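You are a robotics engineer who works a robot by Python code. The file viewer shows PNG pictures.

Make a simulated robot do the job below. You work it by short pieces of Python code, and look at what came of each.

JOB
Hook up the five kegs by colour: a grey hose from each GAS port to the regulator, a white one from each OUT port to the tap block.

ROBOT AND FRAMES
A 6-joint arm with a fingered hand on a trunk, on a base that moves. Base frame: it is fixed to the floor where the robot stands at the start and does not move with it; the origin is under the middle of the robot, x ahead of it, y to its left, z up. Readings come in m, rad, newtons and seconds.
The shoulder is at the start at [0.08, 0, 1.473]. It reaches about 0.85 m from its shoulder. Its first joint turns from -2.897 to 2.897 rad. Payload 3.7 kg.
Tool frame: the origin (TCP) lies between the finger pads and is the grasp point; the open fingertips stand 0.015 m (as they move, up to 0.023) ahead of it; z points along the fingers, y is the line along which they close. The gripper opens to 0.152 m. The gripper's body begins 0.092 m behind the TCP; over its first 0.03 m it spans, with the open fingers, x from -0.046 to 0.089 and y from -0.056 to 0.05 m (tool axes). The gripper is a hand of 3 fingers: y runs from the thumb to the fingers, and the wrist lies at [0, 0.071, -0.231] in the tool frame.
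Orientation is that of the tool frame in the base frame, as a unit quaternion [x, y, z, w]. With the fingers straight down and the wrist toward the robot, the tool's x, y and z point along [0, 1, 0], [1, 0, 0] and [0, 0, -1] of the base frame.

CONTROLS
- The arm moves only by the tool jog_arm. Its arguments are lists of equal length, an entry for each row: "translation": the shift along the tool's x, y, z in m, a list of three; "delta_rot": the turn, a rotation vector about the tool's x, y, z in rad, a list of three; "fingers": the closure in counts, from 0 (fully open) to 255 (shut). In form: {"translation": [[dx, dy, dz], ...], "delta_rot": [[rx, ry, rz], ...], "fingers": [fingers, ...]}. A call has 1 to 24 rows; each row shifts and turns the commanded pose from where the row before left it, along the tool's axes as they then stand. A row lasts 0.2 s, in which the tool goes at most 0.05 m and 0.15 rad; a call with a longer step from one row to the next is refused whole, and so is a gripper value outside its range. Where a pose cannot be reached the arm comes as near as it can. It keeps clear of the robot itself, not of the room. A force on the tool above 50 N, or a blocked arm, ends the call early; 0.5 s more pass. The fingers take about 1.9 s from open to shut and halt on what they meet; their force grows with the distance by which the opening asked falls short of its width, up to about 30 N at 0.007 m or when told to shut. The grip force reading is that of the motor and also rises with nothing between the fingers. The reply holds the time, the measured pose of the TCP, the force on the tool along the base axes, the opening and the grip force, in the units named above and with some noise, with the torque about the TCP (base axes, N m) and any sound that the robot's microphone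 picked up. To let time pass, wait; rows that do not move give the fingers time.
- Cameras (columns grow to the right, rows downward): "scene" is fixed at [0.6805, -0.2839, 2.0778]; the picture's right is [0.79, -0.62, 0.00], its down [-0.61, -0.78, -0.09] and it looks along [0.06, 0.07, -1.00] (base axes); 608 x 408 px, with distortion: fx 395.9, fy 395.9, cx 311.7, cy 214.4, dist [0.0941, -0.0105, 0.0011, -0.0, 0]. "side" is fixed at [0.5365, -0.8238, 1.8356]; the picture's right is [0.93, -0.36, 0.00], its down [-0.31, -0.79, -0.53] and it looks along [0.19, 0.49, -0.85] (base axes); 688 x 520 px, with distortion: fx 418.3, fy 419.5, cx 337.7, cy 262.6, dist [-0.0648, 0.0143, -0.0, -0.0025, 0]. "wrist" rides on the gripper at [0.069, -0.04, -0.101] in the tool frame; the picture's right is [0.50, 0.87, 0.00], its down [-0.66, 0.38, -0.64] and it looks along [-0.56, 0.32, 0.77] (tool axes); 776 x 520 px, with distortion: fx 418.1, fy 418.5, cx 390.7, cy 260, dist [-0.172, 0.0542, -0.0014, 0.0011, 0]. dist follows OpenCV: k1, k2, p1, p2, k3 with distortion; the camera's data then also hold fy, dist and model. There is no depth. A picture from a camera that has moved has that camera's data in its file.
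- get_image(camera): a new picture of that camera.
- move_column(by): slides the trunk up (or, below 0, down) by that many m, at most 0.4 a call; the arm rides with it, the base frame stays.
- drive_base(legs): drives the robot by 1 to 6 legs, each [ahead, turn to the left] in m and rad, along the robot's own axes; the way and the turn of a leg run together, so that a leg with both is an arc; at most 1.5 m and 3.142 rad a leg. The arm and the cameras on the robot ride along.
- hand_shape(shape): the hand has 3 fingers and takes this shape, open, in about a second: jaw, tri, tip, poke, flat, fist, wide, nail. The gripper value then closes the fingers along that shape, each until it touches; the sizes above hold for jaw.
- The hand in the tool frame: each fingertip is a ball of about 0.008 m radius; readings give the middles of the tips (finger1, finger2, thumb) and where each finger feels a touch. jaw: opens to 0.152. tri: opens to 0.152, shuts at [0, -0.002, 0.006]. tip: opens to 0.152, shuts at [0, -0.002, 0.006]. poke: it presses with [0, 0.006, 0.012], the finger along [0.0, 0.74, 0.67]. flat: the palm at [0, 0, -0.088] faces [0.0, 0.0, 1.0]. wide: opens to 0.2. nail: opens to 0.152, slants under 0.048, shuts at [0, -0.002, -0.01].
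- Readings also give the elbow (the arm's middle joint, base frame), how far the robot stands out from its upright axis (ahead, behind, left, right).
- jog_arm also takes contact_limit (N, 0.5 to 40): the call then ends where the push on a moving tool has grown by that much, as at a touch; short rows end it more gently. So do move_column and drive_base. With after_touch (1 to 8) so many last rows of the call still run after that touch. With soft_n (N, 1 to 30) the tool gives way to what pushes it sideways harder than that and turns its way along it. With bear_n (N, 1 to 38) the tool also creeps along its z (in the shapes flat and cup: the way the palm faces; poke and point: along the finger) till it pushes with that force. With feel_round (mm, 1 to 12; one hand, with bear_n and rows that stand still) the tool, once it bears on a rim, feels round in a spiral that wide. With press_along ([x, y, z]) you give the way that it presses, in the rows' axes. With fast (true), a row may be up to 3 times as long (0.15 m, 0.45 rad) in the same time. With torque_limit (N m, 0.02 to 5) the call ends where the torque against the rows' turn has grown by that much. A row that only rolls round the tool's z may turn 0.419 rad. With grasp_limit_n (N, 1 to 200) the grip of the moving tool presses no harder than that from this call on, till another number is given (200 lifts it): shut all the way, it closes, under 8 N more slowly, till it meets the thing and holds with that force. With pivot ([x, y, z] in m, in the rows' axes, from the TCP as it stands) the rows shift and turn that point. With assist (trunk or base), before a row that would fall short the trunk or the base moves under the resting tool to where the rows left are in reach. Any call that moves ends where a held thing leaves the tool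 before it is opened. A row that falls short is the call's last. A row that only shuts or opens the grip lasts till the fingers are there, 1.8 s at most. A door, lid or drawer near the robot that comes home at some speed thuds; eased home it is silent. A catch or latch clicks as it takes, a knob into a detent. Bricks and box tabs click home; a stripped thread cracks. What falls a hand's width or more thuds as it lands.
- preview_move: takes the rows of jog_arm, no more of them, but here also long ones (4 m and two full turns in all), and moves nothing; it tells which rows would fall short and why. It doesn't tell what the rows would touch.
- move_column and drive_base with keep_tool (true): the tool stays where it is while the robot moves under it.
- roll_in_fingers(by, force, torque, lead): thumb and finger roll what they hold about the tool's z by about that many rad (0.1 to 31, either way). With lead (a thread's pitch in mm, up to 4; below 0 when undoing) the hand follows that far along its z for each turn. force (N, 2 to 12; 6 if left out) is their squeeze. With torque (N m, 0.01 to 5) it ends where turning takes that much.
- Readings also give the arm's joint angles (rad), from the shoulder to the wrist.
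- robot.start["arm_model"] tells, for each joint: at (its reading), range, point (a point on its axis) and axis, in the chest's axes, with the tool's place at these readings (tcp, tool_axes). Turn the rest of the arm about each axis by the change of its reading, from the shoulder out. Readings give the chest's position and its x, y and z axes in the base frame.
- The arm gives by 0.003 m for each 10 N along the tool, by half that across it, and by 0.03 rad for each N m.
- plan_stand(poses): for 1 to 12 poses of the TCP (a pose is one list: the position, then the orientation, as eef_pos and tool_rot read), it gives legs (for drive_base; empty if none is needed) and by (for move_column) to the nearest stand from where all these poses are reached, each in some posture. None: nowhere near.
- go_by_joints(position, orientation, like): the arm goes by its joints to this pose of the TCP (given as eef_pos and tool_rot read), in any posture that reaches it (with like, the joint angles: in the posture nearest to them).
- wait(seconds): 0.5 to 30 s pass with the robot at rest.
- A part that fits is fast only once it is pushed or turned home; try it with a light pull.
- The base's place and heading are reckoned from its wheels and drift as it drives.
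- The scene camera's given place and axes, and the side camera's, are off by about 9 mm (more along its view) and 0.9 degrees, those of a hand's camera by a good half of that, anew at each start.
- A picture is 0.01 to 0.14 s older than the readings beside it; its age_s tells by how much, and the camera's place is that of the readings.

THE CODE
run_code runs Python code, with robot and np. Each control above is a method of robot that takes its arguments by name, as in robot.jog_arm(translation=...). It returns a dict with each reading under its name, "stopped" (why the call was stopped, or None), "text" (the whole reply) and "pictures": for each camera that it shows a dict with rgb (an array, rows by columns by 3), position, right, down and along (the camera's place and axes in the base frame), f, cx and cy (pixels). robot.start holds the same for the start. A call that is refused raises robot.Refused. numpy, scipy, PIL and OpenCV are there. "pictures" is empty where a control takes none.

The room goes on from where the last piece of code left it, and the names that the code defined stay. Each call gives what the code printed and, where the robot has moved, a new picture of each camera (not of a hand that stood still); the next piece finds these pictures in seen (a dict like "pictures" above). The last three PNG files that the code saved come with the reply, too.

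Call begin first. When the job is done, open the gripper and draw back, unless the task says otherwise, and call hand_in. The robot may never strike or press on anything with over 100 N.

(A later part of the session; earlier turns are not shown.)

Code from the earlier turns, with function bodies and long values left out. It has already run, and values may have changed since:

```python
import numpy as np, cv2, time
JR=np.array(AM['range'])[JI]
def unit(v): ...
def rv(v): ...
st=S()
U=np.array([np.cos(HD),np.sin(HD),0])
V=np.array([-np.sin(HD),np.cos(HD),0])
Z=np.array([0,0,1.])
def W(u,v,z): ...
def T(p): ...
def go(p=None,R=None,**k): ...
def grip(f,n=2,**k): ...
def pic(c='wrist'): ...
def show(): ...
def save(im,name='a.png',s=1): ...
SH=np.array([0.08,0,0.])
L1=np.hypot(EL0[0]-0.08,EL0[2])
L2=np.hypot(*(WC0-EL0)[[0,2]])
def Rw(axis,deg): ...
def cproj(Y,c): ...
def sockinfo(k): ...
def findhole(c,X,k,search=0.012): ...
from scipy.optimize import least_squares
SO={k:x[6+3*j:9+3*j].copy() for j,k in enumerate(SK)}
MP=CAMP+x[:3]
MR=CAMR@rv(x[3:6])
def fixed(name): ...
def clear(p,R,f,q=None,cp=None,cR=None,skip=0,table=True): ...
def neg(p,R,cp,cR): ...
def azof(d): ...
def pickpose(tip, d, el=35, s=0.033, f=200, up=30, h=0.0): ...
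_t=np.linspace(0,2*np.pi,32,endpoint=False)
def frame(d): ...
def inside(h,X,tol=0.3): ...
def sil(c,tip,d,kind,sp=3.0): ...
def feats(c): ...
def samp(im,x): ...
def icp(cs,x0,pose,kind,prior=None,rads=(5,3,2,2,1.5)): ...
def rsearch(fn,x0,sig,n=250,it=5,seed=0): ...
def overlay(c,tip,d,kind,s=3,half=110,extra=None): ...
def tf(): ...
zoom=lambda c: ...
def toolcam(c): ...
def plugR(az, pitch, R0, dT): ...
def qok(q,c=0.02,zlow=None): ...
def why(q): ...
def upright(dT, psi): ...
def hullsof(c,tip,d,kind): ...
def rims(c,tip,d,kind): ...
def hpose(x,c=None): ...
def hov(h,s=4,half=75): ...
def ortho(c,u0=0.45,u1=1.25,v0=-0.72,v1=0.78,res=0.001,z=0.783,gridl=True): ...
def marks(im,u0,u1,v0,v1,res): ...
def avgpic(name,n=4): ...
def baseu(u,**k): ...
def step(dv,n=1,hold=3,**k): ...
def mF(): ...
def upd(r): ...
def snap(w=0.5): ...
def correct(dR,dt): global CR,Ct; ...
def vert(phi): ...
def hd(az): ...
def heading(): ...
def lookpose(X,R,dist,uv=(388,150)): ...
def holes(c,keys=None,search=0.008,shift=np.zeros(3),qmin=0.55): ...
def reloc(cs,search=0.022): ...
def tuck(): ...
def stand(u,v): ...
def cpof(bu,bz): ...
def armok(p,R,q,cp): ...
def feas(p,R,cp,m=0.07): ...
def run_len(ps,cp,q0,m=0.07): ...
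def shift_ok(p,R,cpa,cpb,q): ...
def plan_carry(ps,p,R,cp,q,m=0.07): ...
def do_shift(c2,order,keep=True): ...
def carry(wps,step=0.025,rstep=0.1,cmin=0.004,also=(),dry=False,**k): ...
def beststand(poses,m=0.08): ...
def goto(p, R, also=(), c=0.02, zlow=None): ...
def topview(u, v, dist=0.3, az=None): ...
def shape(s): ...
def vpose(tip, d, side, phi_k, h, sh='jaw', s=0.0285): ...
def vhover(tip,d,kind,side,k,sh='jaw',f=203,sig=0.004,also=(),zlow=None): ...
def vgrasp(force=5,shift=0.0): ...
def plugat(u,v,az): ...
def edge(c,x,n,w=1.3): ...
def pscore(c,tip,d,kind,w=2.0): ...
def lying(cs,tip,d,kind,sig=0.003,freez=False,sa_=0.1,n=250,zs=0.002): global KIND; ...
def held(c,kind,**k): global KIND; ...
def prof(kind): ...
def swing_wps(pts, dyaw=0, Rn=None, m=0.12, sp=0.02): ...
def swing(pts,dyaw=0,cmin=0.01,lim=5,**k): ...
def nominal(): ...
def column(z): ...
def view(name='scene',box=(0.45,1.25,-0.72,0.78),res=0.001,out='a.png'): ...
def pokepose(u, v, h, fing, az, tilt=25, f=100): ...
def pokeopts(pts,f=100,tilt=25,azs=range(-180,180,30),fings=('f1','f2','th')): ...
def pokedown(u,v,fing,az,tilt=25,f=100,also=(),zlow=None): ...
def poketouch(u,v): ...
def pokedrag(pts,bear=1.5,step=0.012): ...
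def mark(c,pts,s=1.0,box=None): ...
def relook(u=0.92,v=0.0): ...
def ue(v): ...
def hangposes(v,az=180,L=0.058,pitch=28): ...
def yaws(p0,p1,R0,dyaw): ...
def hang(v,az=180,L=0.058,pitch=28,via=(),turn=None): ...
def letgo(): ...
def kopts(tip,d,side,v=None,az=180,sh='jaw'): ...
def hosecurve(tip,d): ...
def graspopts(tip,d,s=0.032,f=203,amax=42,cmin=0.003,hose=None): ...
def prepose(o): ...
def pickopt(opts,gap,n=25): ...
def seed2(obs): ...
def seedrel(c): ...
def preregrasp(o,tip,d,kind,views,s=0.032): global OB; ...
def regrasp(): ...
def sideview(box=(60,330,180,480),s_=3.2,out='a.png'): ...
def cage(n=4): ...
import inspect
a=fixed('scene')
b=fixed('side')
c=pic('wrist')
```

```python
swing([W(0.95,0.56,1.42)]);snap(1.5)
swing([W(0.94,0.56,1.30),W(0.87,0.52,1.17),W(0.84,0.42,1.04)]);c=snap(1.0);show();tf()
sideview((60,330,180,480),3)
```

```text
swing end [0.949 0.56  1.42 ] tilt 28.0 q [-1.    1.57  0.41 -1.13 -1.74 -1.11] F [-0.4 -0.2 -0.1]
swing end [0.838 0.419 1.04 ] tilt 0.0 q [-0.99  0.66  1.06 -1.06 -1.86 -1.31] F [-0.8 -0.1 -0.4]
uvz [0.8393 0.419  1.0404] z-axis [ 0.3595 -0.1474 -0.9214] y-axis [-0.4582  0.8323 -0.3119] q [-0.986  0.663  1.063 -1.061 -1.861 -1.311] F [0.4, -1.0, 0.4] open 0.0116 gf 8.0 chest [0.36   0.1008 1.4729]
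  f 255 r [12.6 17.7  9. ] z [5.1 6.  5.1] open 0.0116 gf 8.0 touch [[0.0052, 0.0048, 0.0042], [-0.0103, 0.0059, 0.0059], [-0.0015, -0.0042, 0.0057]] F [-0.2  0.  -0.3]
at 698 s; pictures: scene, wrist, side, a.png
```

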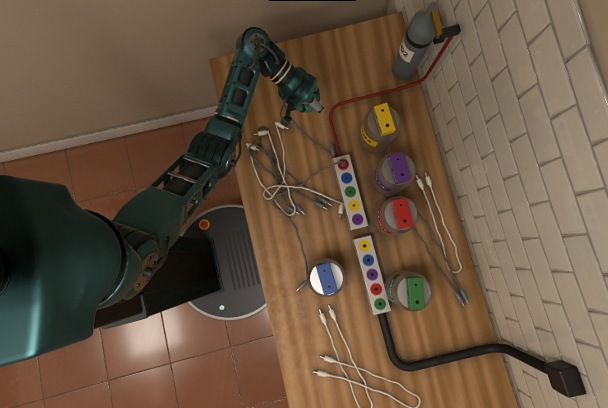

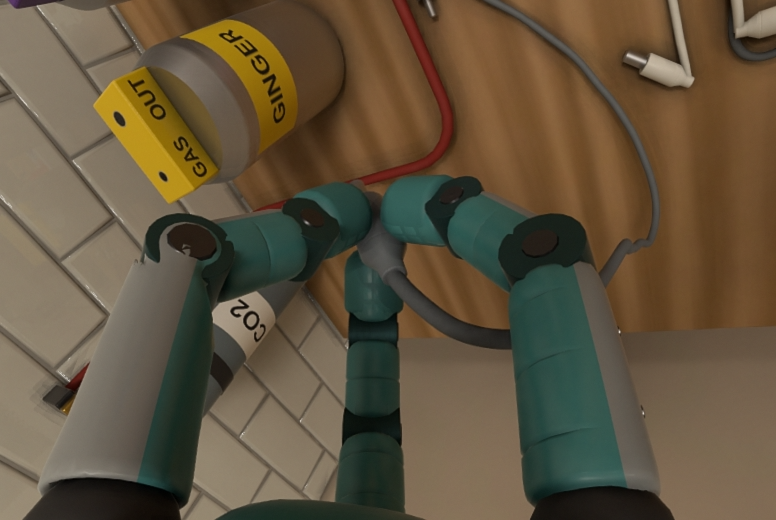

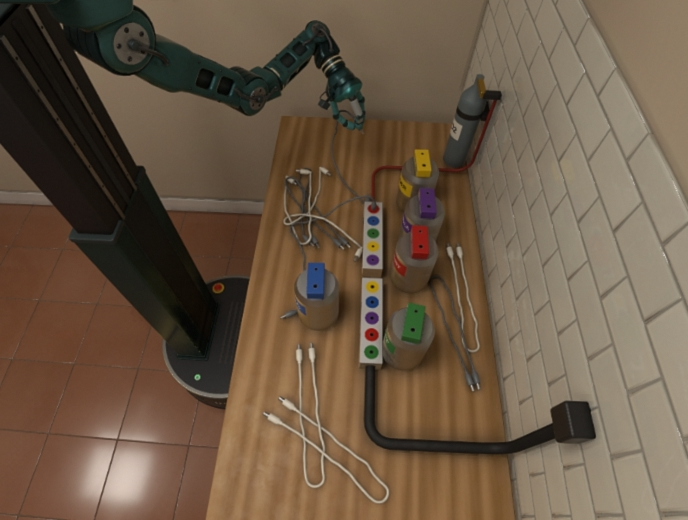

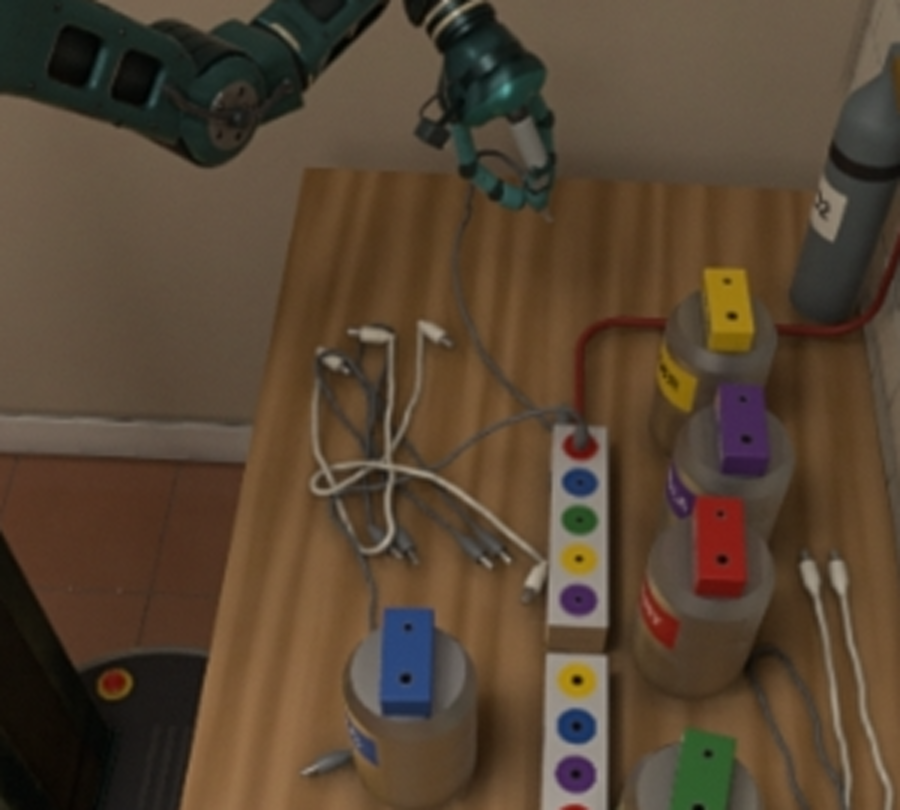

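```python
swing([W(0.87,0.52,1.17),W(0.90,0.60,1.32),W(0.90,0.60,1.42)]);snap(1.0)
swing([W(0.92,0.50,1.37),W(0.92,0.38,1.30),W(0.90,0.30,1.22)]);c=snap(1.0);show();tf()
sideview((60,330,180,480),3)
```

```text
swing end [0.901 0.599 1.419] tilt 32.0 q [-1.1   1.51  0.55 -1.13 -1.83 -1.08] F [ 0.2 -0.5 -0.7]
swing end [0.901 0.302 1.219] tilt 12.0 q [-0.75  0.61  1.84 -1.2  -1.86 -1.91] F [-0.3 -0.7  0. ]
uvz [0.9009 0.3016 1.2188] z-axis [ 0.5292 -0.0713 -0.8455] y-axis [-0.3935  0.8622 -0.319 ] q [-0.752  0.609  1.838 -1.201 -1.862 -1.915] F [-0.8, 0.1, 0.1] open 0.0112 gf 7.5 chest [0.3601 0.1007 1.4729]
  f 255 r [12.6 17.7  9. ] z [5.1 6.  5.1] open 0.0112 gf 7.5 touch [[0.0049, 0.0045, 0.0036], [-0.0106, 0.0063, 0.0058], [-0.0028, -0.0034, 0.0059]] F [ 0.1  0.  -0.7]
at 735 s; pictures: scene, wrist, side, a.png
```

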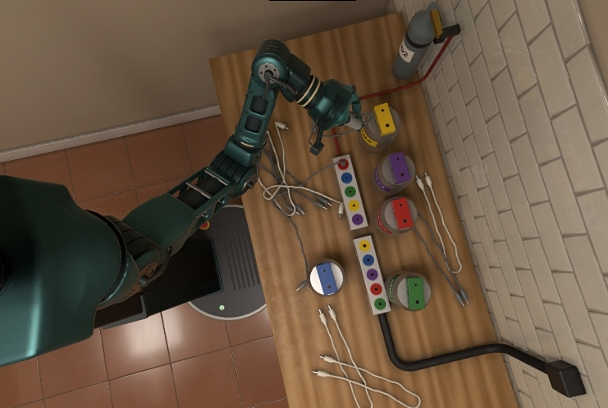

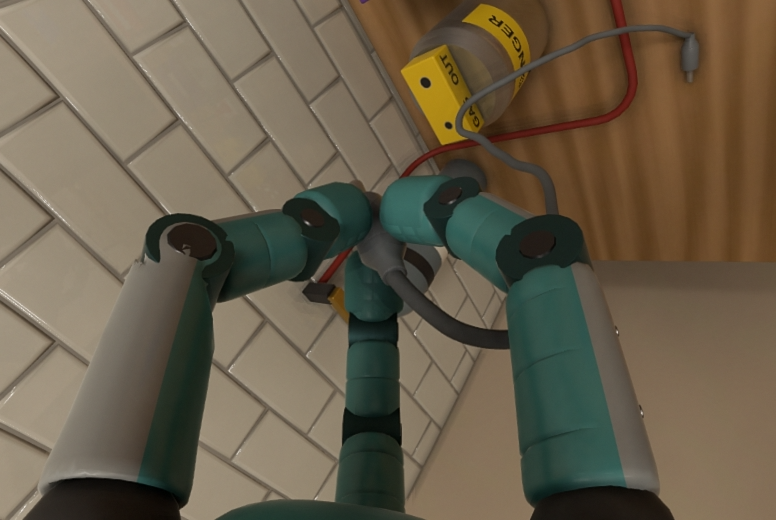

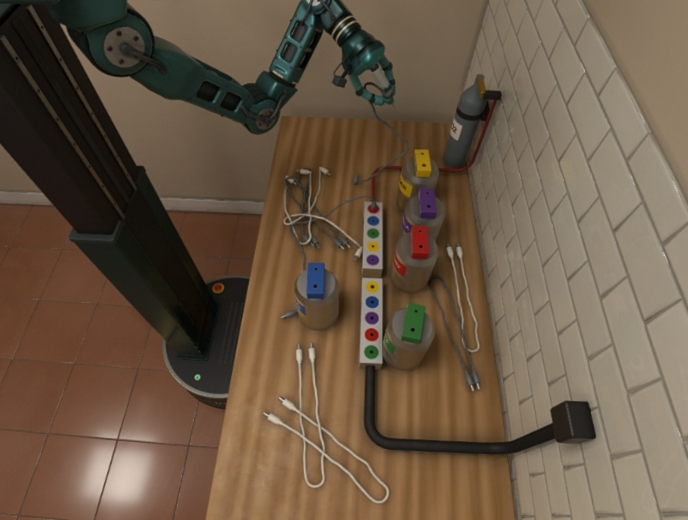

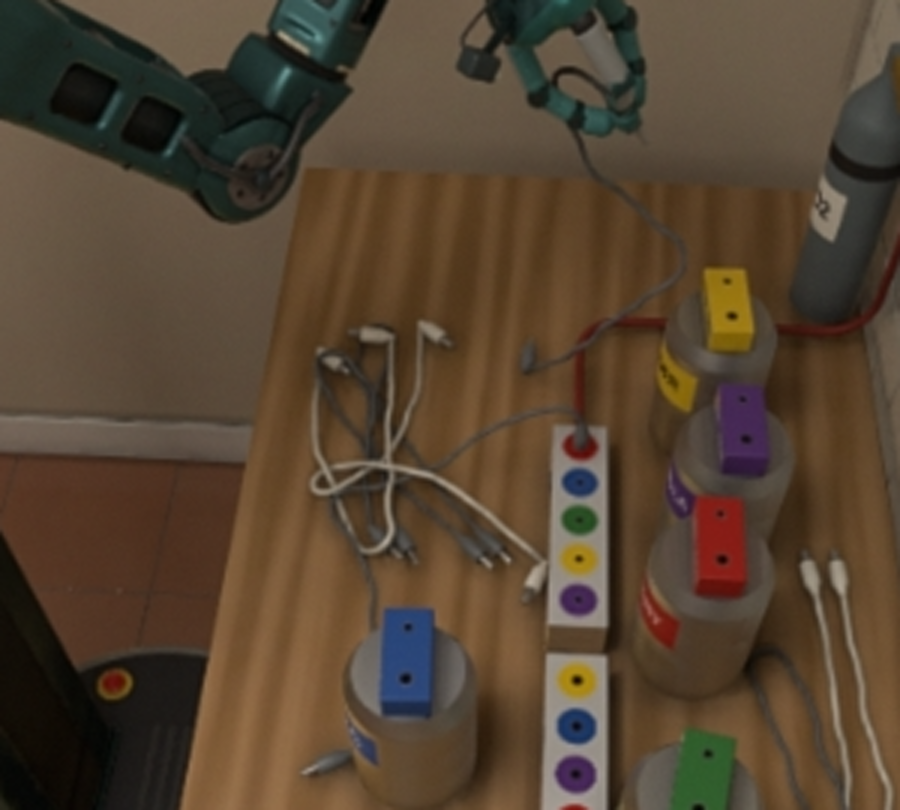

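```python
swing([W(0.82,0.36,1.12),W(0.80,0.36,1.0)]);c=snap(1.0);show();tf();cage()
c=snap();h=held(c,'g');save(hov(h),'b.png')
sideview((60,330,180,480),3)
```

```text
swing end [0.799 0.361 1.001] tilt 0.0 q [-0.99  0.41  1.36 -1.07 -1.88 -1.35] F [ 0.1  0.1 -0.2]
uvz [0.7996 0.3612 1.0009] z-axis [ 0.3576 -0.1437 -0.9228] y-axis [-0.4561  0.8353 -0.3068] q [-0.986  0.408  1.365 -1.07  -1.883 -1.349] F [-0.1, 0.4, -0.2] open 0.0112 gf 7.7 chest [0.36   0.1008 1.4729]
  f 255 r [12.6 17.7  9. ] z [5.1 6.  5.1] open 0.0112 gf 7.7 touch [[0.0052, 0.0048, 0.0039], [-0.01, 0.0061, 0.0061], [-0.0023, -0.0035, 0.0055]] F [-0.1  0.  -0.2]
cage centre [-2.5  3.6] R 7.7 gaps [ 94. 152. 113.] gf 8.2
held: score 1915 rms 0.50 n 75  centre -3.1 3.8 tilt -7.5 -17.5 s 36.0 tip [-0.0077 -0.0069  0.0391] cons [ 0.6382 -0.2424 -0.3958]
at 750 s; pictures: scene, wrist, side, b.png, a.png
```

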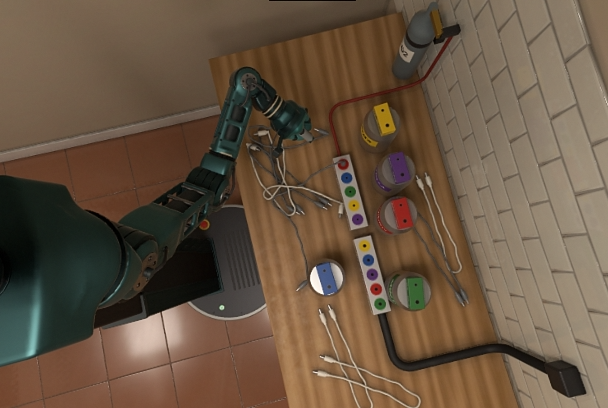

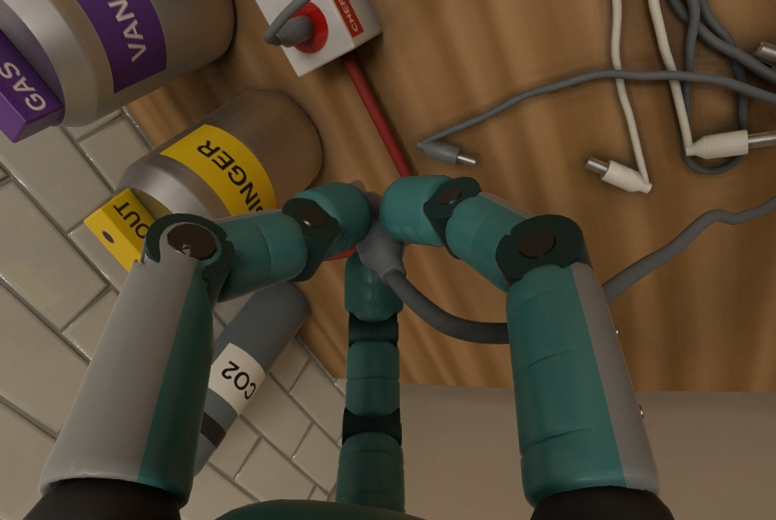

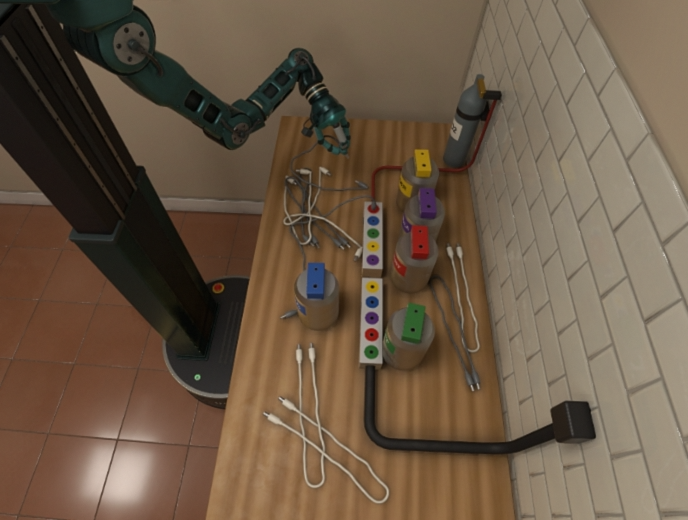

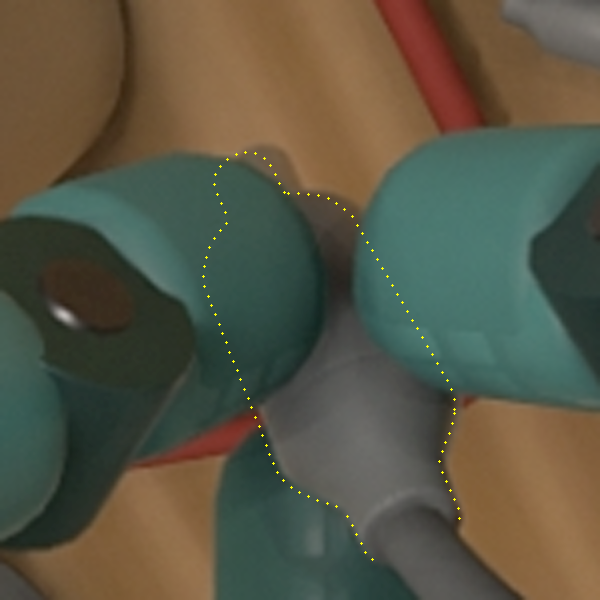

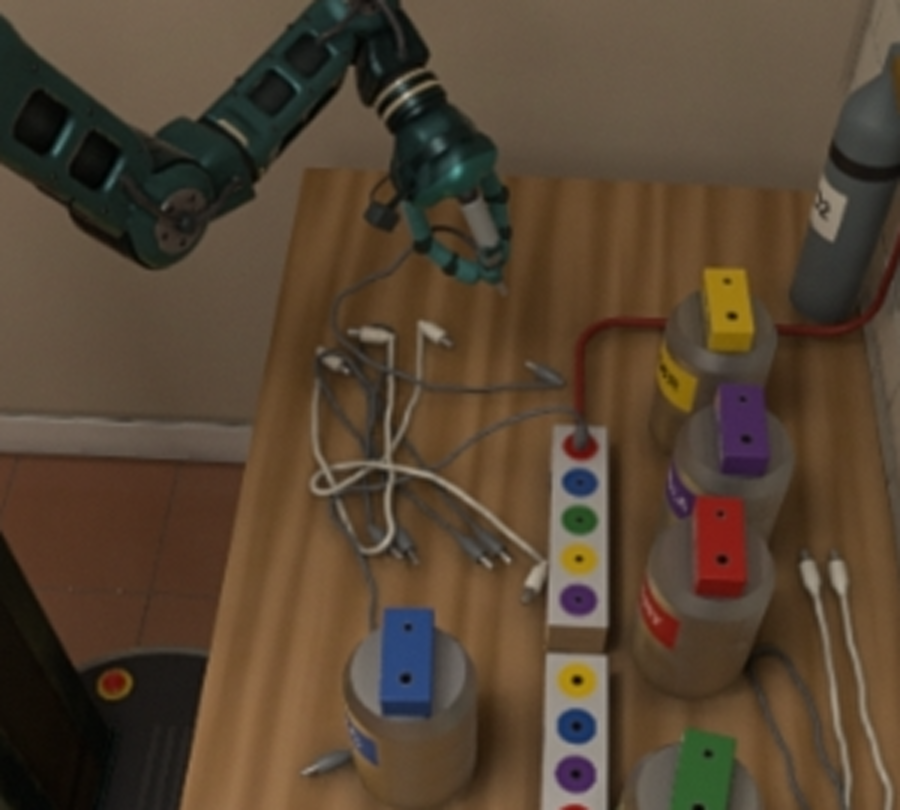

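```python
src='''
def fitheld(kind,x0=None):
    c=snap();h=held(c,kind,**({} if x0 is None else dict(x0=x0)));st.h=h;st.dT=h['d'];st.tT=h['tip'];return h
def inspose(k,psi,hgt,X=None):
    R=upright(st.dT,psi);X=SO[k] if X is None else X;return X+hgt*Z-R@st.tT,R
def insopts(k,psis=range(-180,180,15),m=0.06):
    for psi in psis:
        p,R=inspose(k,psi,-0.016);cl=clear(p,R,222,skip=1)
        if cl[0]<0.002: continue
        b=beststand([(p,R),(p+0.06*Z,R)],m)
        if b is not None: print('psi',psi,'clr %.1f %s'%(cl[0]*1000,cl[1]),T(b[1]).round(2),'score %.2f'%b[0],'q',neg(p,R,b[1],st.cR).round(2))
def inslook(k,search=0.012):
    c=snap();Y,q,uv=findhole(c,st.Y if getattr(st,'Yk',None)==k else SO[k],k,search);tip=c['p']+c['R']@st.tT
    print('hole q %.2f'%q,'off nominal',(T(Y-SO[k])*1000).round(1),'tip-hole',(T(tip-Y)*1000).round(1))
    if q>0.5: st.Y=Y;st.Yk=k
    t=_t[:,None];ring=Y+sockinfo(k)[1]*(np.cos(t)*U+np.sin(t)*V)
    feats(c);return overlay(c,tip,c['R']@st.dT,st.h['kind'],s=3,half=100,extra=[ring])
'''
exec(src);open('/workdir/runs/start0/lib9.py','w').write(src)
grip(255,4,grasp_limit_n=17);cage()
h=fitheld('g');save(hov(h),'b.png')
insopts('Rblue',range(75,181,15))
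```

```text
cage centre [-2.8  4.8] R 7.9 gaps [ 69. 180. 112.] gf 17.1
held: score 1737 rms 0.36 n 65  centre -3.6 3.8 tilt -6.6 -17.0 s 35.5 tip [-0.0075 -0.0065  0.0388] cons [ 0.1381 -0.0073 -0.1308]
psi 75 clr 24.8 block [0.4  0.1  1.47] score 0.15 q [-0.31  0.61  0.63 -0.29 -1.54 -1.02]
psi 90 clr 24.8 block [0.4  0.1  1.47] score 0.25 q [-0.32  0.63  0.58 -0.36 -1.44 -1.24]
psi 105 clr 24.8 block [0.4  0.1  1.47] score 0.23 q [-0.33  0.65  0.55 -0.41 -1.34 -1.45]
psi 120 clr 19.1 kegP [0.44 0.1  1.47] score 0.28 q [-0.38  0.45  0.93 -0.42 -1.41 -1.72]
psi 135 clr 11.1 kegP [0.44 0.1  1.47] score 0.28 q [-0.39  0.44  0.93 -0.42 -1.31 -1.94]
psi 180 clr 4.8 kegP [0.5  0.1  1.47] score 0.24 q [-0.49  0.21  1.3  -0.28 -1.19 -2.66]
at 754 s; pictures: scene, wrist, side, b.png
```

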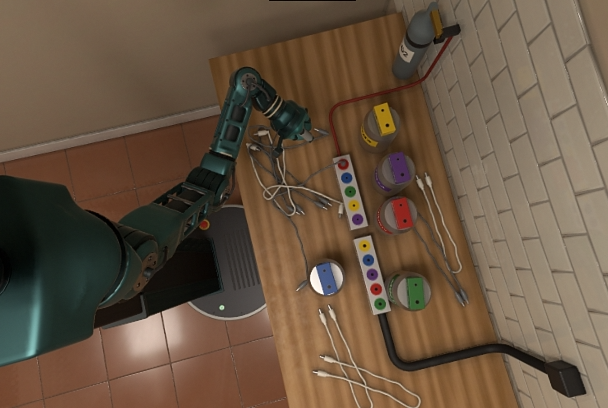

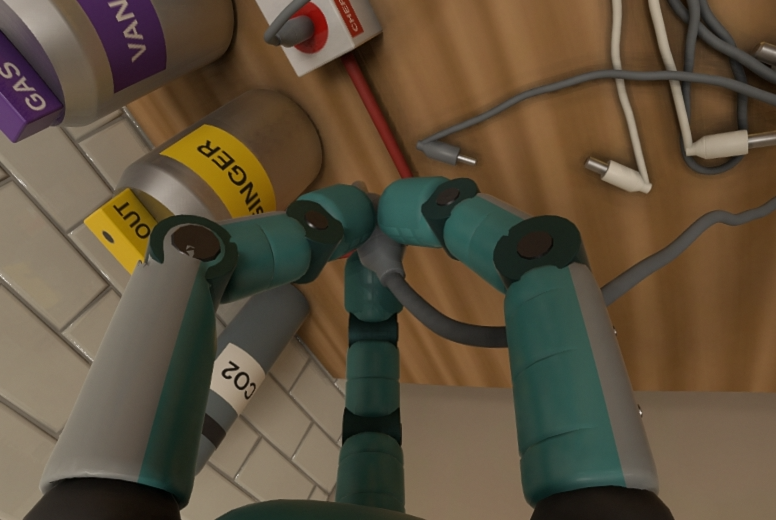

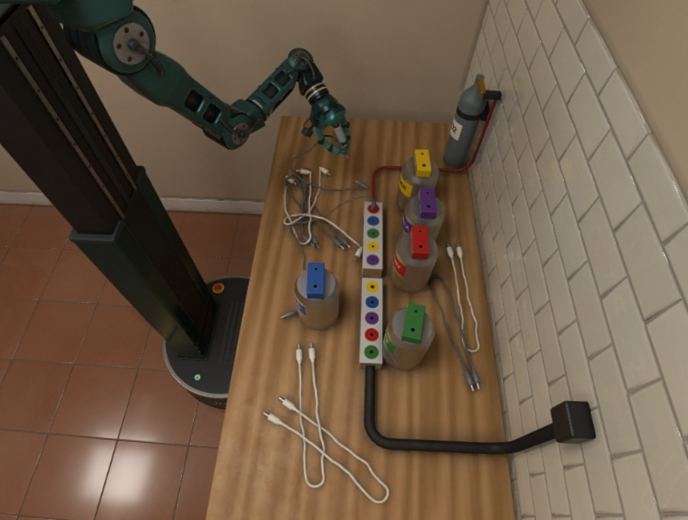

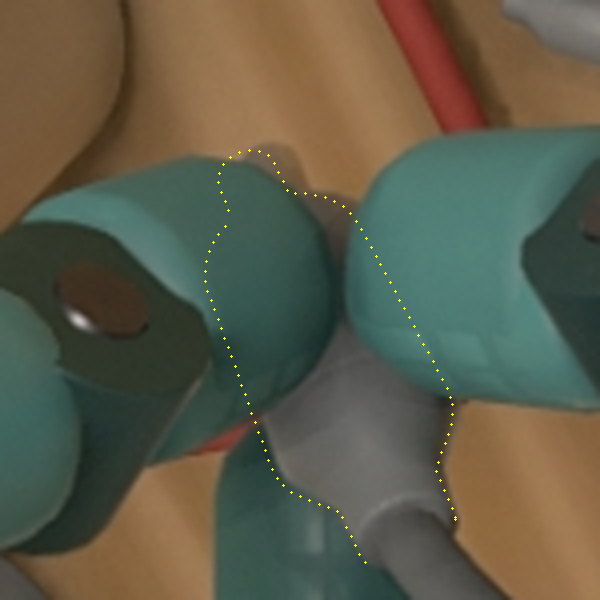

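```python
grip(255,3,grasp_limit_n=9);cage()
c=snap(); ims=[c['rgb']]+[pic('wrist')['rgb'] for i in range(3)];c['rgb']=np.mean(ims,0).astype(np.uint8)
h=held(c,'g');k=h['k']
x0,y0,n=325,165,130
A=cv2.resize(c['rgb'][y0:y0+n,x0:x0+100],None,fx=6,fy=6,interpolation=cv2.INTER_CUBIC);A=(255*(A/255.)**0.7).astype(np.uint8)
B=cv2.resize((np.dstack([k['pn'],k['pn'],k['teal']])*255).astype(np.uint8)[y0:y0+n,x0:x0+100],None,fx=6,fy=6,interpolation=cv2.INTER_CUBIC)
for x in sil(k,h['tip'],h['d'],'g',2)[:,:2]:
    u=np.round((x-[x0,y0]+.5)*6-.5).astype(int);cv2.circle(B,(int(u[0]),int(u[1])),2,(255,0,0),-1)
save(np.hstack([A,B]),'a.png');print(c['tips'])
```

```text
cage centre [-2.9  4.5] R 7.5 gaps [ 89. 165. 106.] gf 9.9
held: score 1827 rms 0.39 n 69  centre -3.5 4.0 tilt -6.4 -16.1 s 36.1 tip [-0.0073 -0.006   0.0395] cons [-0.0616 -0.0361  0.0977]
[[ 0.0093  0.0064  0.005 ]
 [-0.0154  0.0087  0.006 ]
 [-0.0001 -0.0088  0.0044]]
at 758 s; pictures: scene, wrist, side, a.png
```

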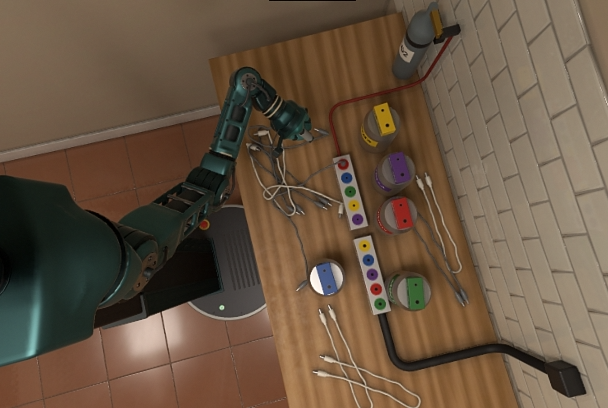

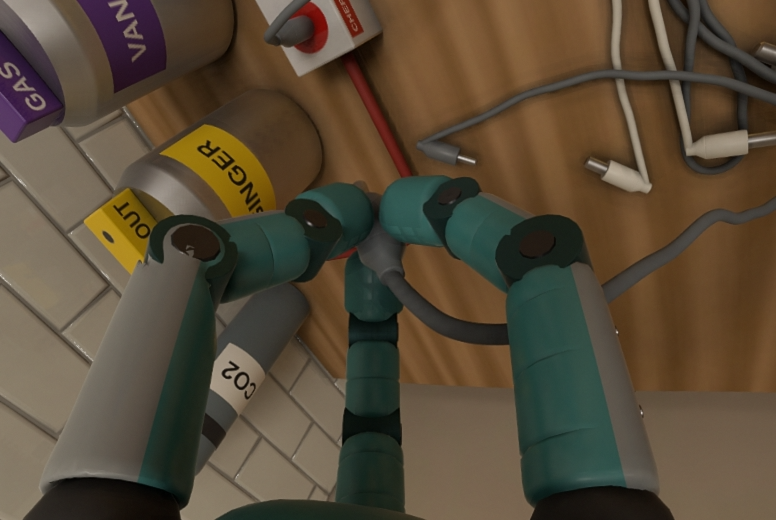

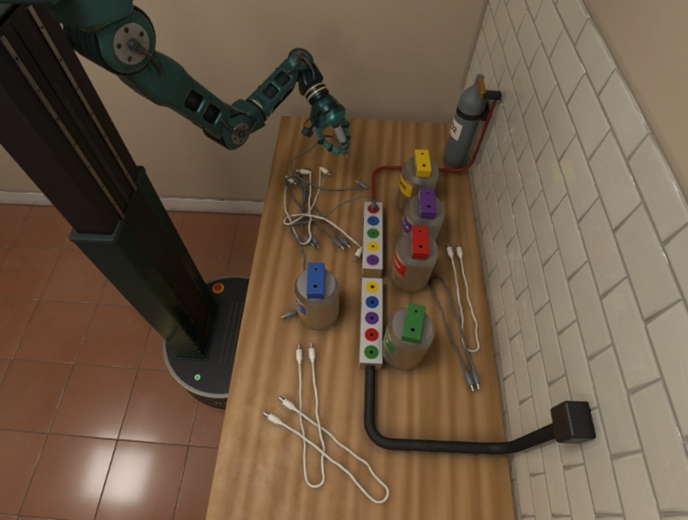

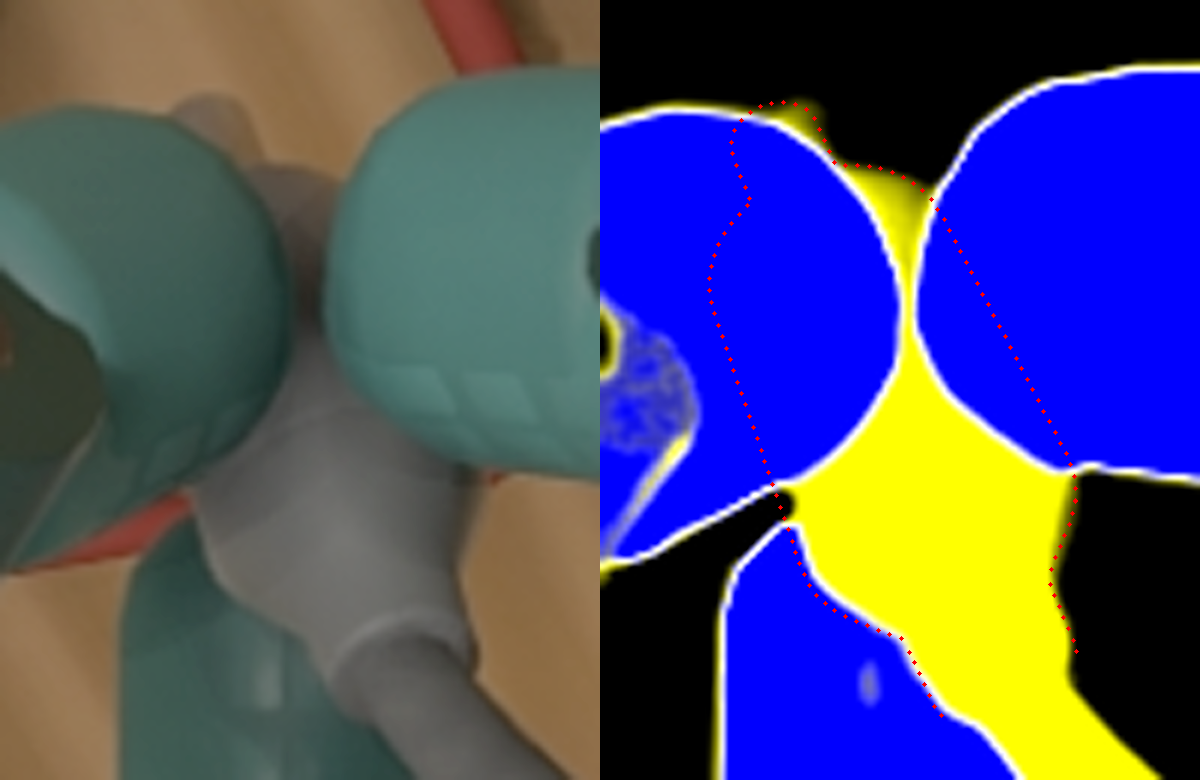

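```python
src='''
def pinfit(h,tips,pts=None,rad=6):
    k=h['k'];kind=h['kind'];x=h['x'].copy();tip,d=hpose(x);D=h['D'];D=D[np.linalg.norm(D[:,4:7],axis=1)>0.014];d0=d
    L=np.log(cv2.GaussianBlur(k['rgb'].astype(np.float32),(0,0),0.6)+8);tl=cv2.dilate(k['teal'],np.ones((2,2)))
    S=sil(k,tip,d,kind,0.7);S=S[(S[:,7]==0)&(np.linalg.norm(S[:,4:7]-tip,axis=1)<0.012)];xx,n=S[:,:2],S[:,2:4];best=(0,)
    for dx in np.arange(-rad,rad+.1,0.5):
        for dy in np.arange(-rad,rad+.1,0.5):
            y=xx+[dx,dy];vis=(samp(tl,y-1.3*n)<0.3)&(samp(tl,y+1.3*n)<0.3)
            e=np.sqrt(sum((samp(L[...,i],y-1.2*n)-samp(L[...,i],y+1.2*n))**2 for i in range(3)))
            sc=(np.minimum(e,0.35)-0.08)[vis].sum()*(1-0.15*(dx*dx+dy*dy)/rad**2)
            if sc>best[0]: best=(sc,dx,dy,vis&(e>0.1))
    if best[0]<0.8: print('pin not seen %.1f'%best[0]);return h
    sc,dx,dy,vis=best;P=np.c_[xx+[dx,dy],n,S[:,4:7]-tip,np.full(len(n),1.0)][vis];D=np.vstack([D,P])
    def res(x):
        tip,d=hpose(x);r=np.linalg.norm(np.cross(tips-tip,d),axis=1)
        return np.r_[D[:,7]*((cproj((tip+D[:,4:7]@rv(np.cross(d0,d)).T-MP)@MR,k)-D[:,:2])*D[:,2:4]).sum(1),(r-r.mean())/0.0003]
    s=least_squares(res,x,loss='soft_l1',f_scale=1.0,x_scale='jac',max_nfev=30);x=s.x;t2,d2=hpose(x)
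    print('pinfit sc %.1f shift %.1f %.1f n %d rms %.2f  centre %.1f %.1f tilt %.1f %.1f s %.1f'%(sc,dx,dy,vis.sum(),np.sqrt(np.mean(s.fun**2)),x[0]*1e3,x[1]*1e3,np.degrees(x[2]),np.degrees(x[3]),x[4]*1e3),'tip moved',((t2-tip)*1000).round(1))
    return dict(h,x=x,tip=t2,d=d2)
def snapn(n=3,w=0.5):
    c=snap(w);c['rgb']=np.mean([c['rgb']]+[pic('wrist')['rgb'] for i in range(n-1)],0).astype(np.uint8);return c
def fitheld(kind,x0=None):
    c=snapn();h=held(c,kind,**({} if x0 is None else dict(x0=x0)));h=pinfit(h,c['tips']);st.h=h;st.dT=h['d'];st.tT=h['tip'];return h
'''
exec(src);open('/workdir/runs/start0/lib9.py','a').write(src)
h=pinfit(h,c['tips']);st.h=h;st.dT=h['d'];st.tT=h['tip'];save(hov(h,s=5,half=65),'a.png')
```

```text
pinfit sc 7.4 shift 4.5 -2.0 n 33 rms 0.83  centre -3.3 4.4 tilt -4.5 -14.7 s 36.4 tip moved [1.3 1.2 0.6]
at 758 s; pictures: a.png
```

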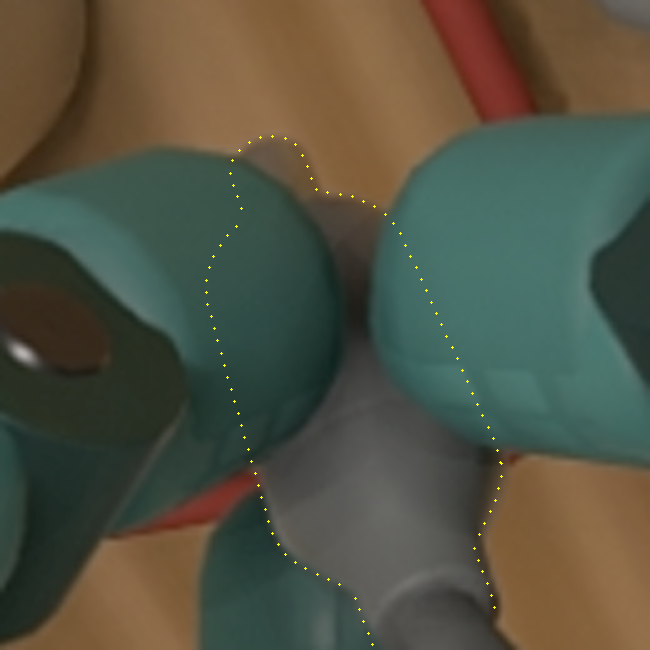

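```python
k='Rblue';psi=120
p,R=inspose(k,psi,0.10);p1,_=inspose(k,psi,0.024);p2,_=inspose(k,psi,-0.018)
do_shift(cpof(0.44,1.473),'b')
carry([(p-0.02*V,R),(p1,R)],also=[(p2,R)],step=0.02)
save(inslook(k),'a.png');show();tf()
```

```text
stand -> [0.361 0.1   1.472]
  stand -> [0.402 0.099 1.474]
hole q 0.75 off nominal [ 1.2 -3.   0. ] tip-hole [-2.7  5.3 23.9]
uvz [0.8981 0.2356 0.8956] z-axis [-0.1928  0.1804 -0.9645] y-axis [-0.4857  0.8365  0.2536] q [-0.367  0.506  0.991 -0.447 -1.485 -1.749] F [-0.3, 0.4, -0.4] open 0.0105 gf 8.9 chest [0.4004 0.0998 1.4716]
  f 255 r [11.3 17.7  8.8] z [5.  6.  4.4] open 0.0105 gf 8.9 touch [[0.0046, 0.0032, 0.005], [-0.0104, 0.005, 0.0059], [-0.0017, -0.0026, 0.0057]] F [-0.1  0.1  0.2]
at 768 s; pictures: scene, wrist, side, a.png
```

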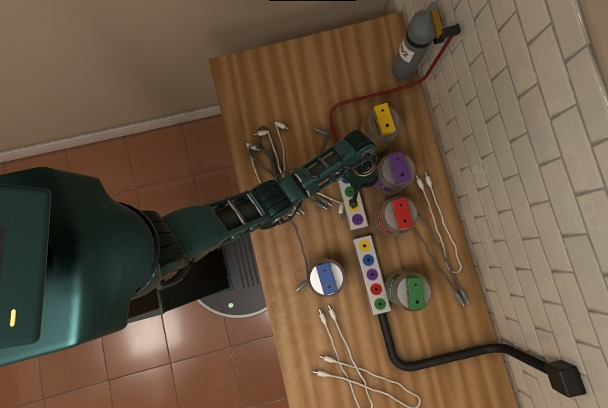

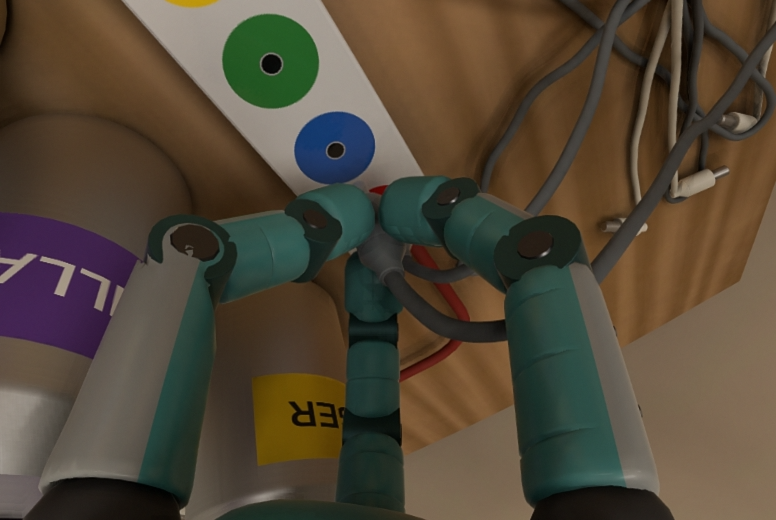

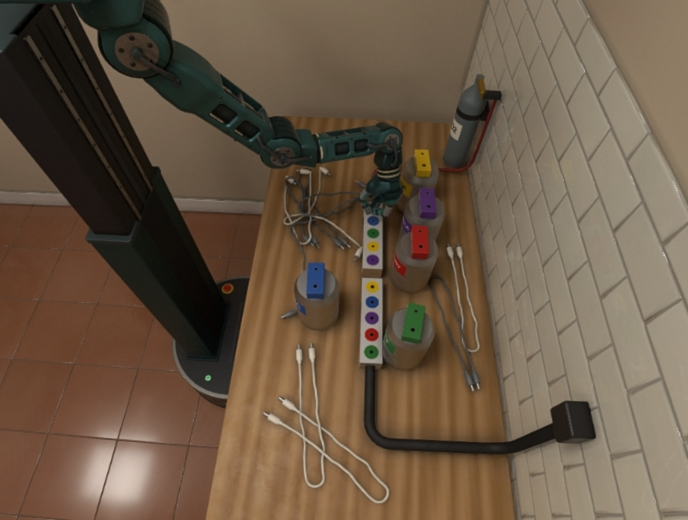

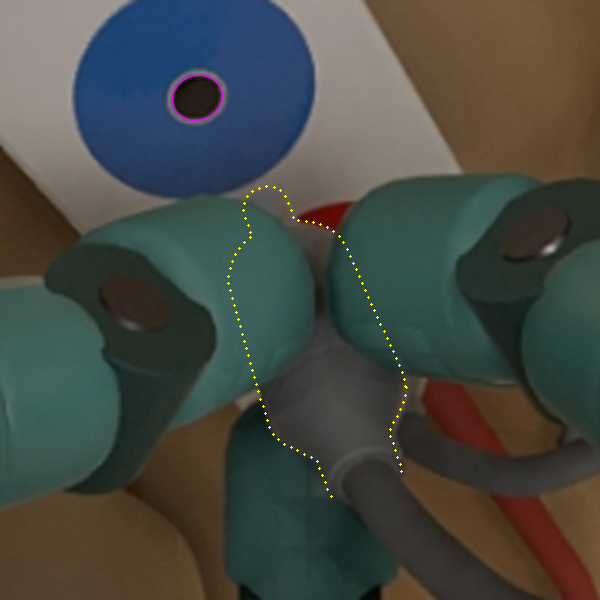

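```python
src='''
def insnear(k,psi,hgt=0.014,refit=True):
    p,R=inspose(k,psi,hgt,st.Y);go(p,R,step=0.01,contact_limit=3)
    if refit: fitheld(st.h['kind'],st.h['x'])
    return inslook(k,0.004)
'''
exec(src);open('/workdir/runs/start0/lib9.py','a').write(src)
save(insnear(k,psi),'a.png');tf()
```

```text
held: score 2135 rms 0.71 n 43  centre -2.8 5.1 tilt -2.9 -18.0 s 34.3 tip [-0.0045 -0.0054  0.0376] cons [-0.8716  0.118   0.7536]
pinfit sc 3.1 shift -4.0 -6.0 n 15 rms 0.86  centre -3.1 4.9 tilt -0.1 -22.0 s 35.3 tip moved [ 1.3 -2.9  0.1]
hole q 0.68 off nominal [ 1.1 -3.5  0. ] tip-hole [-0.5 -6.1 15.5]
  f 255 r [11.3 17.7  8.8] z [5.  6.  4.4] open 0.0105 gf 9.1 touch [[0.0041, 0.0045, 0.0049], [-0.0109, 0.0057, 0.007], [-0.0013, -0.0026, 0.0066]] F [-0.2  0.1 -0.3]
at 770 s; pictures: scene, wrist, side, a.png
```

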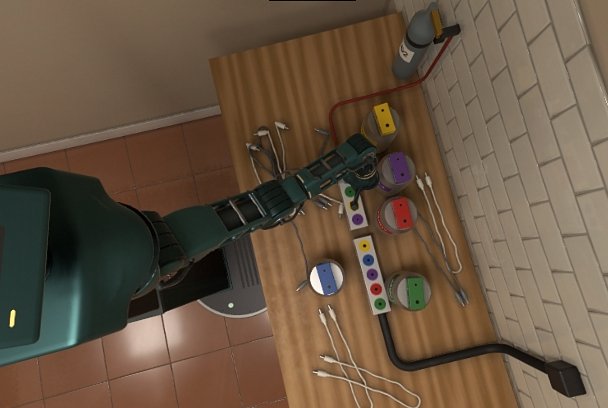

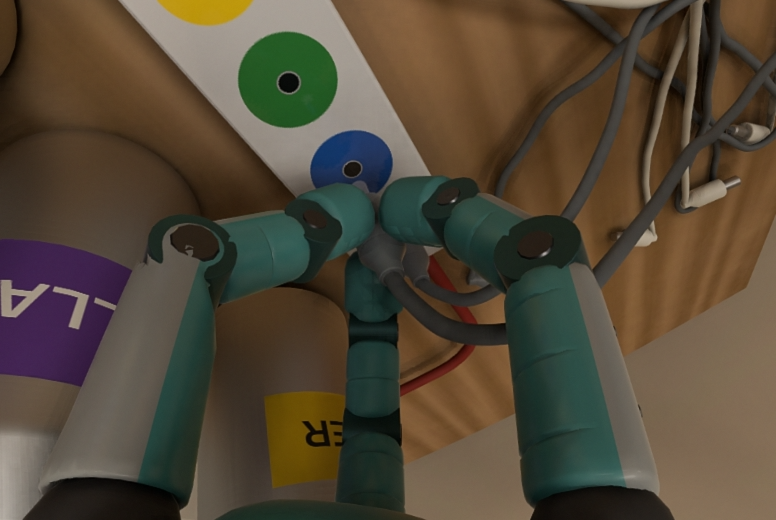

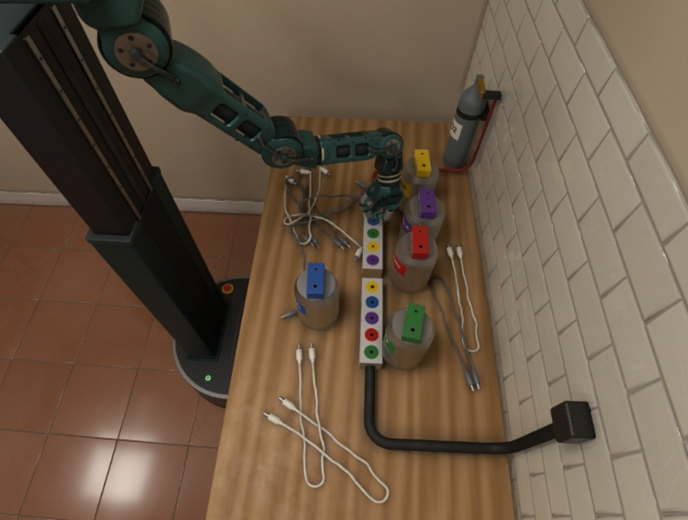

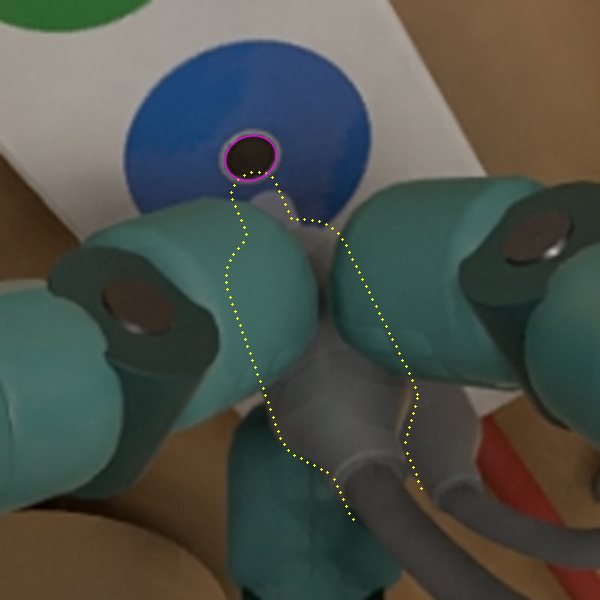

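```python
src='''
def repin(rad=2.5):
    c=snapn();h2=dict(st.h);h2['k']=toolcam(c);h2=pinfit(h2,c['tips'],rad=rad);st.h=h2;st.dT=h2['d'];st.tT=h2['tip']
def insnear(k,psi,hgt=0.016,refit=True):
    p,R=inspose(k,psi,hgt,st.Y);go(p,R,step=0.01,contact_limit=3)
    if refit: repin()
    return inslook(k,0.004)
'''
exec(src);open('/workdir/runs/start0/lib9.py','a').write(src)
st.h=h;st.dT=h['d'];st.tT=h['tip'];repin()
save(inslook(k,0.004),'a.png',1.3)
```

```text
pinfit sc 1.1 shift -1.0 0.0 n 6 rms 0.82  centre -4.3 3.2 tilt -4.2 -12.7 s 35.5 tip moved [-0.8  0.1 -0.6]
hole q 0.68 off nominal [ 1.  -3.5  0. ] tip-hole [ 0.6 -0.8 14.5]
at 771 s; pictures: scene, wrist, side, a.png
```

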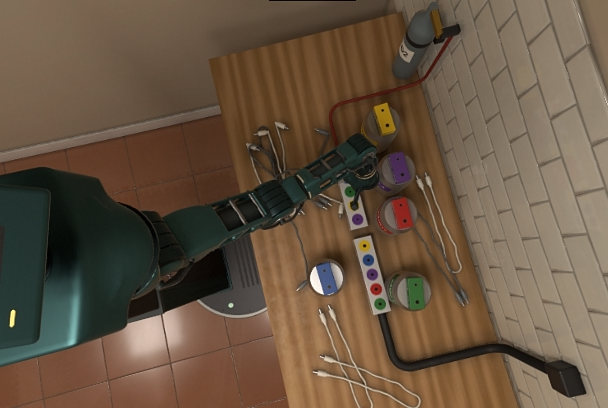

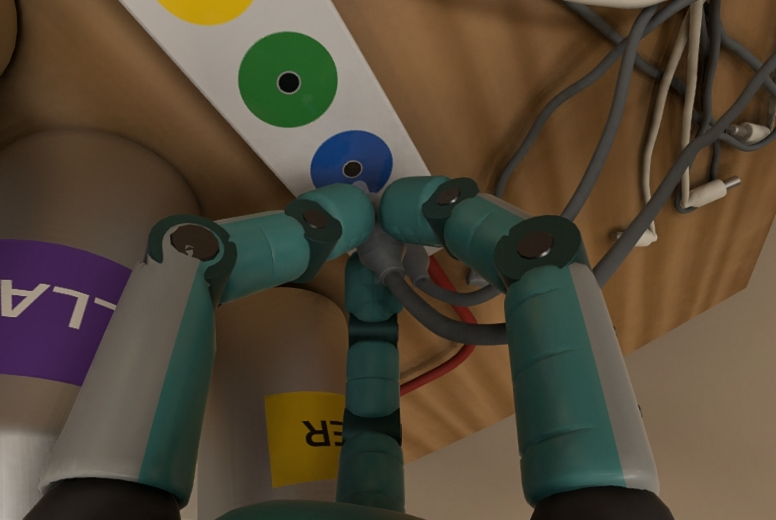

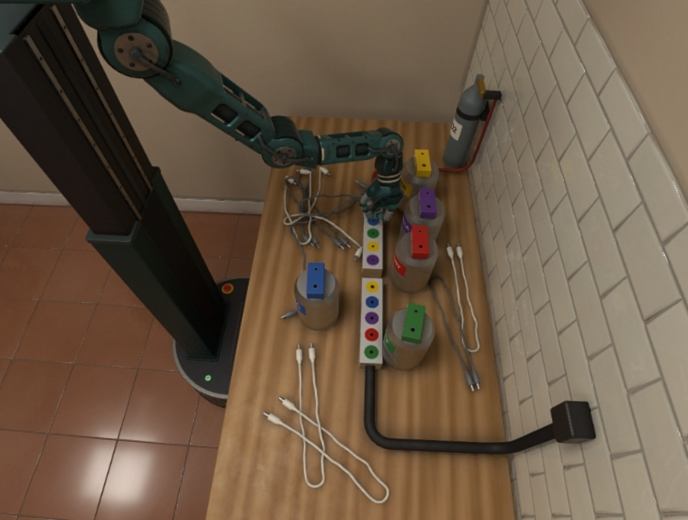

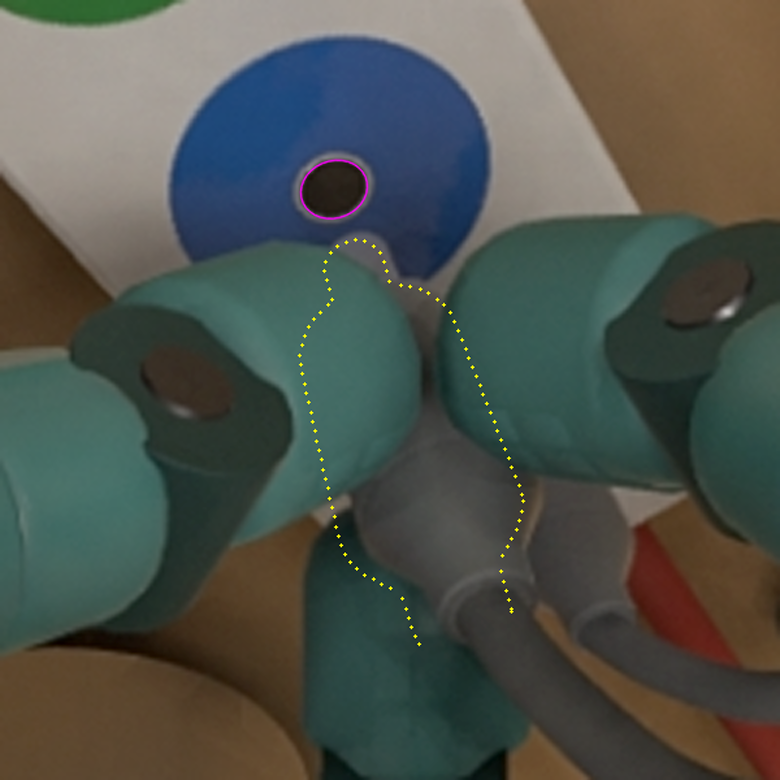

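```python
src='''
def insdown(k):
    # relative moves from the last picture: to 4 mm over the hole, then down to first touch
    c=st.c;tip=c['p']+c['R']@st.tT;e=st.Y+0.004*Z-tip
    step(e,3,hold=2);c=snap();e=st.Y+0.004*Z-(c['p']+c['R']@st.tT);print('left',(T(e)*1000).round(1))
    st.F0=mF()
    d=(st.R.T@(-0.0015*Z)).tolist();n=14
    upd(robot.jog_arm(translation=[d]*n,delta_rot=[[0,0,0]]*n,fingers=[st.f]*n,contact_limit=2.5));c=snap();return insstate()
def insstate():
    e=T(st.p+st.R@st.tT-st.Y)*1000;print('tip-hole',e.round(1),'F',(mF()-st.F0).round(1),'touch',np.round(np.array([t or [0,0,0] for t in st.r.get('touch') or []])*1000,1).tolist());return -e[2]
'''
exec(src);open('/workdir/runs/start0/lib9.py','a').write(src)
st.h=h;st.dT=h['d'];st.tT=h['tip'];im=inslook(k,0.004)
insdown(k);save(np.hstack([im,zoom(st.c)[:600]]),'a.png')
```

```text
hole q 0.67 off nominal [ 1.  -3.5  0. ] tip-hole [-0.2 -1.2 13.9]
left [-0.8 -0.8 -1.1]
STOPPED: stopped in row 10: the force on the tool changed by as much as was asked; t
tip-hole [ 0.8  0.7 -7.4] F [0.1 0.3 0.9] touch [[4.5, 3.6, 5.2], [-10.4, 6.0, 5.4], [-2.3, -3.3, 6.1]]
at 776 s; pictures: scene, wrist, side, a.png
```

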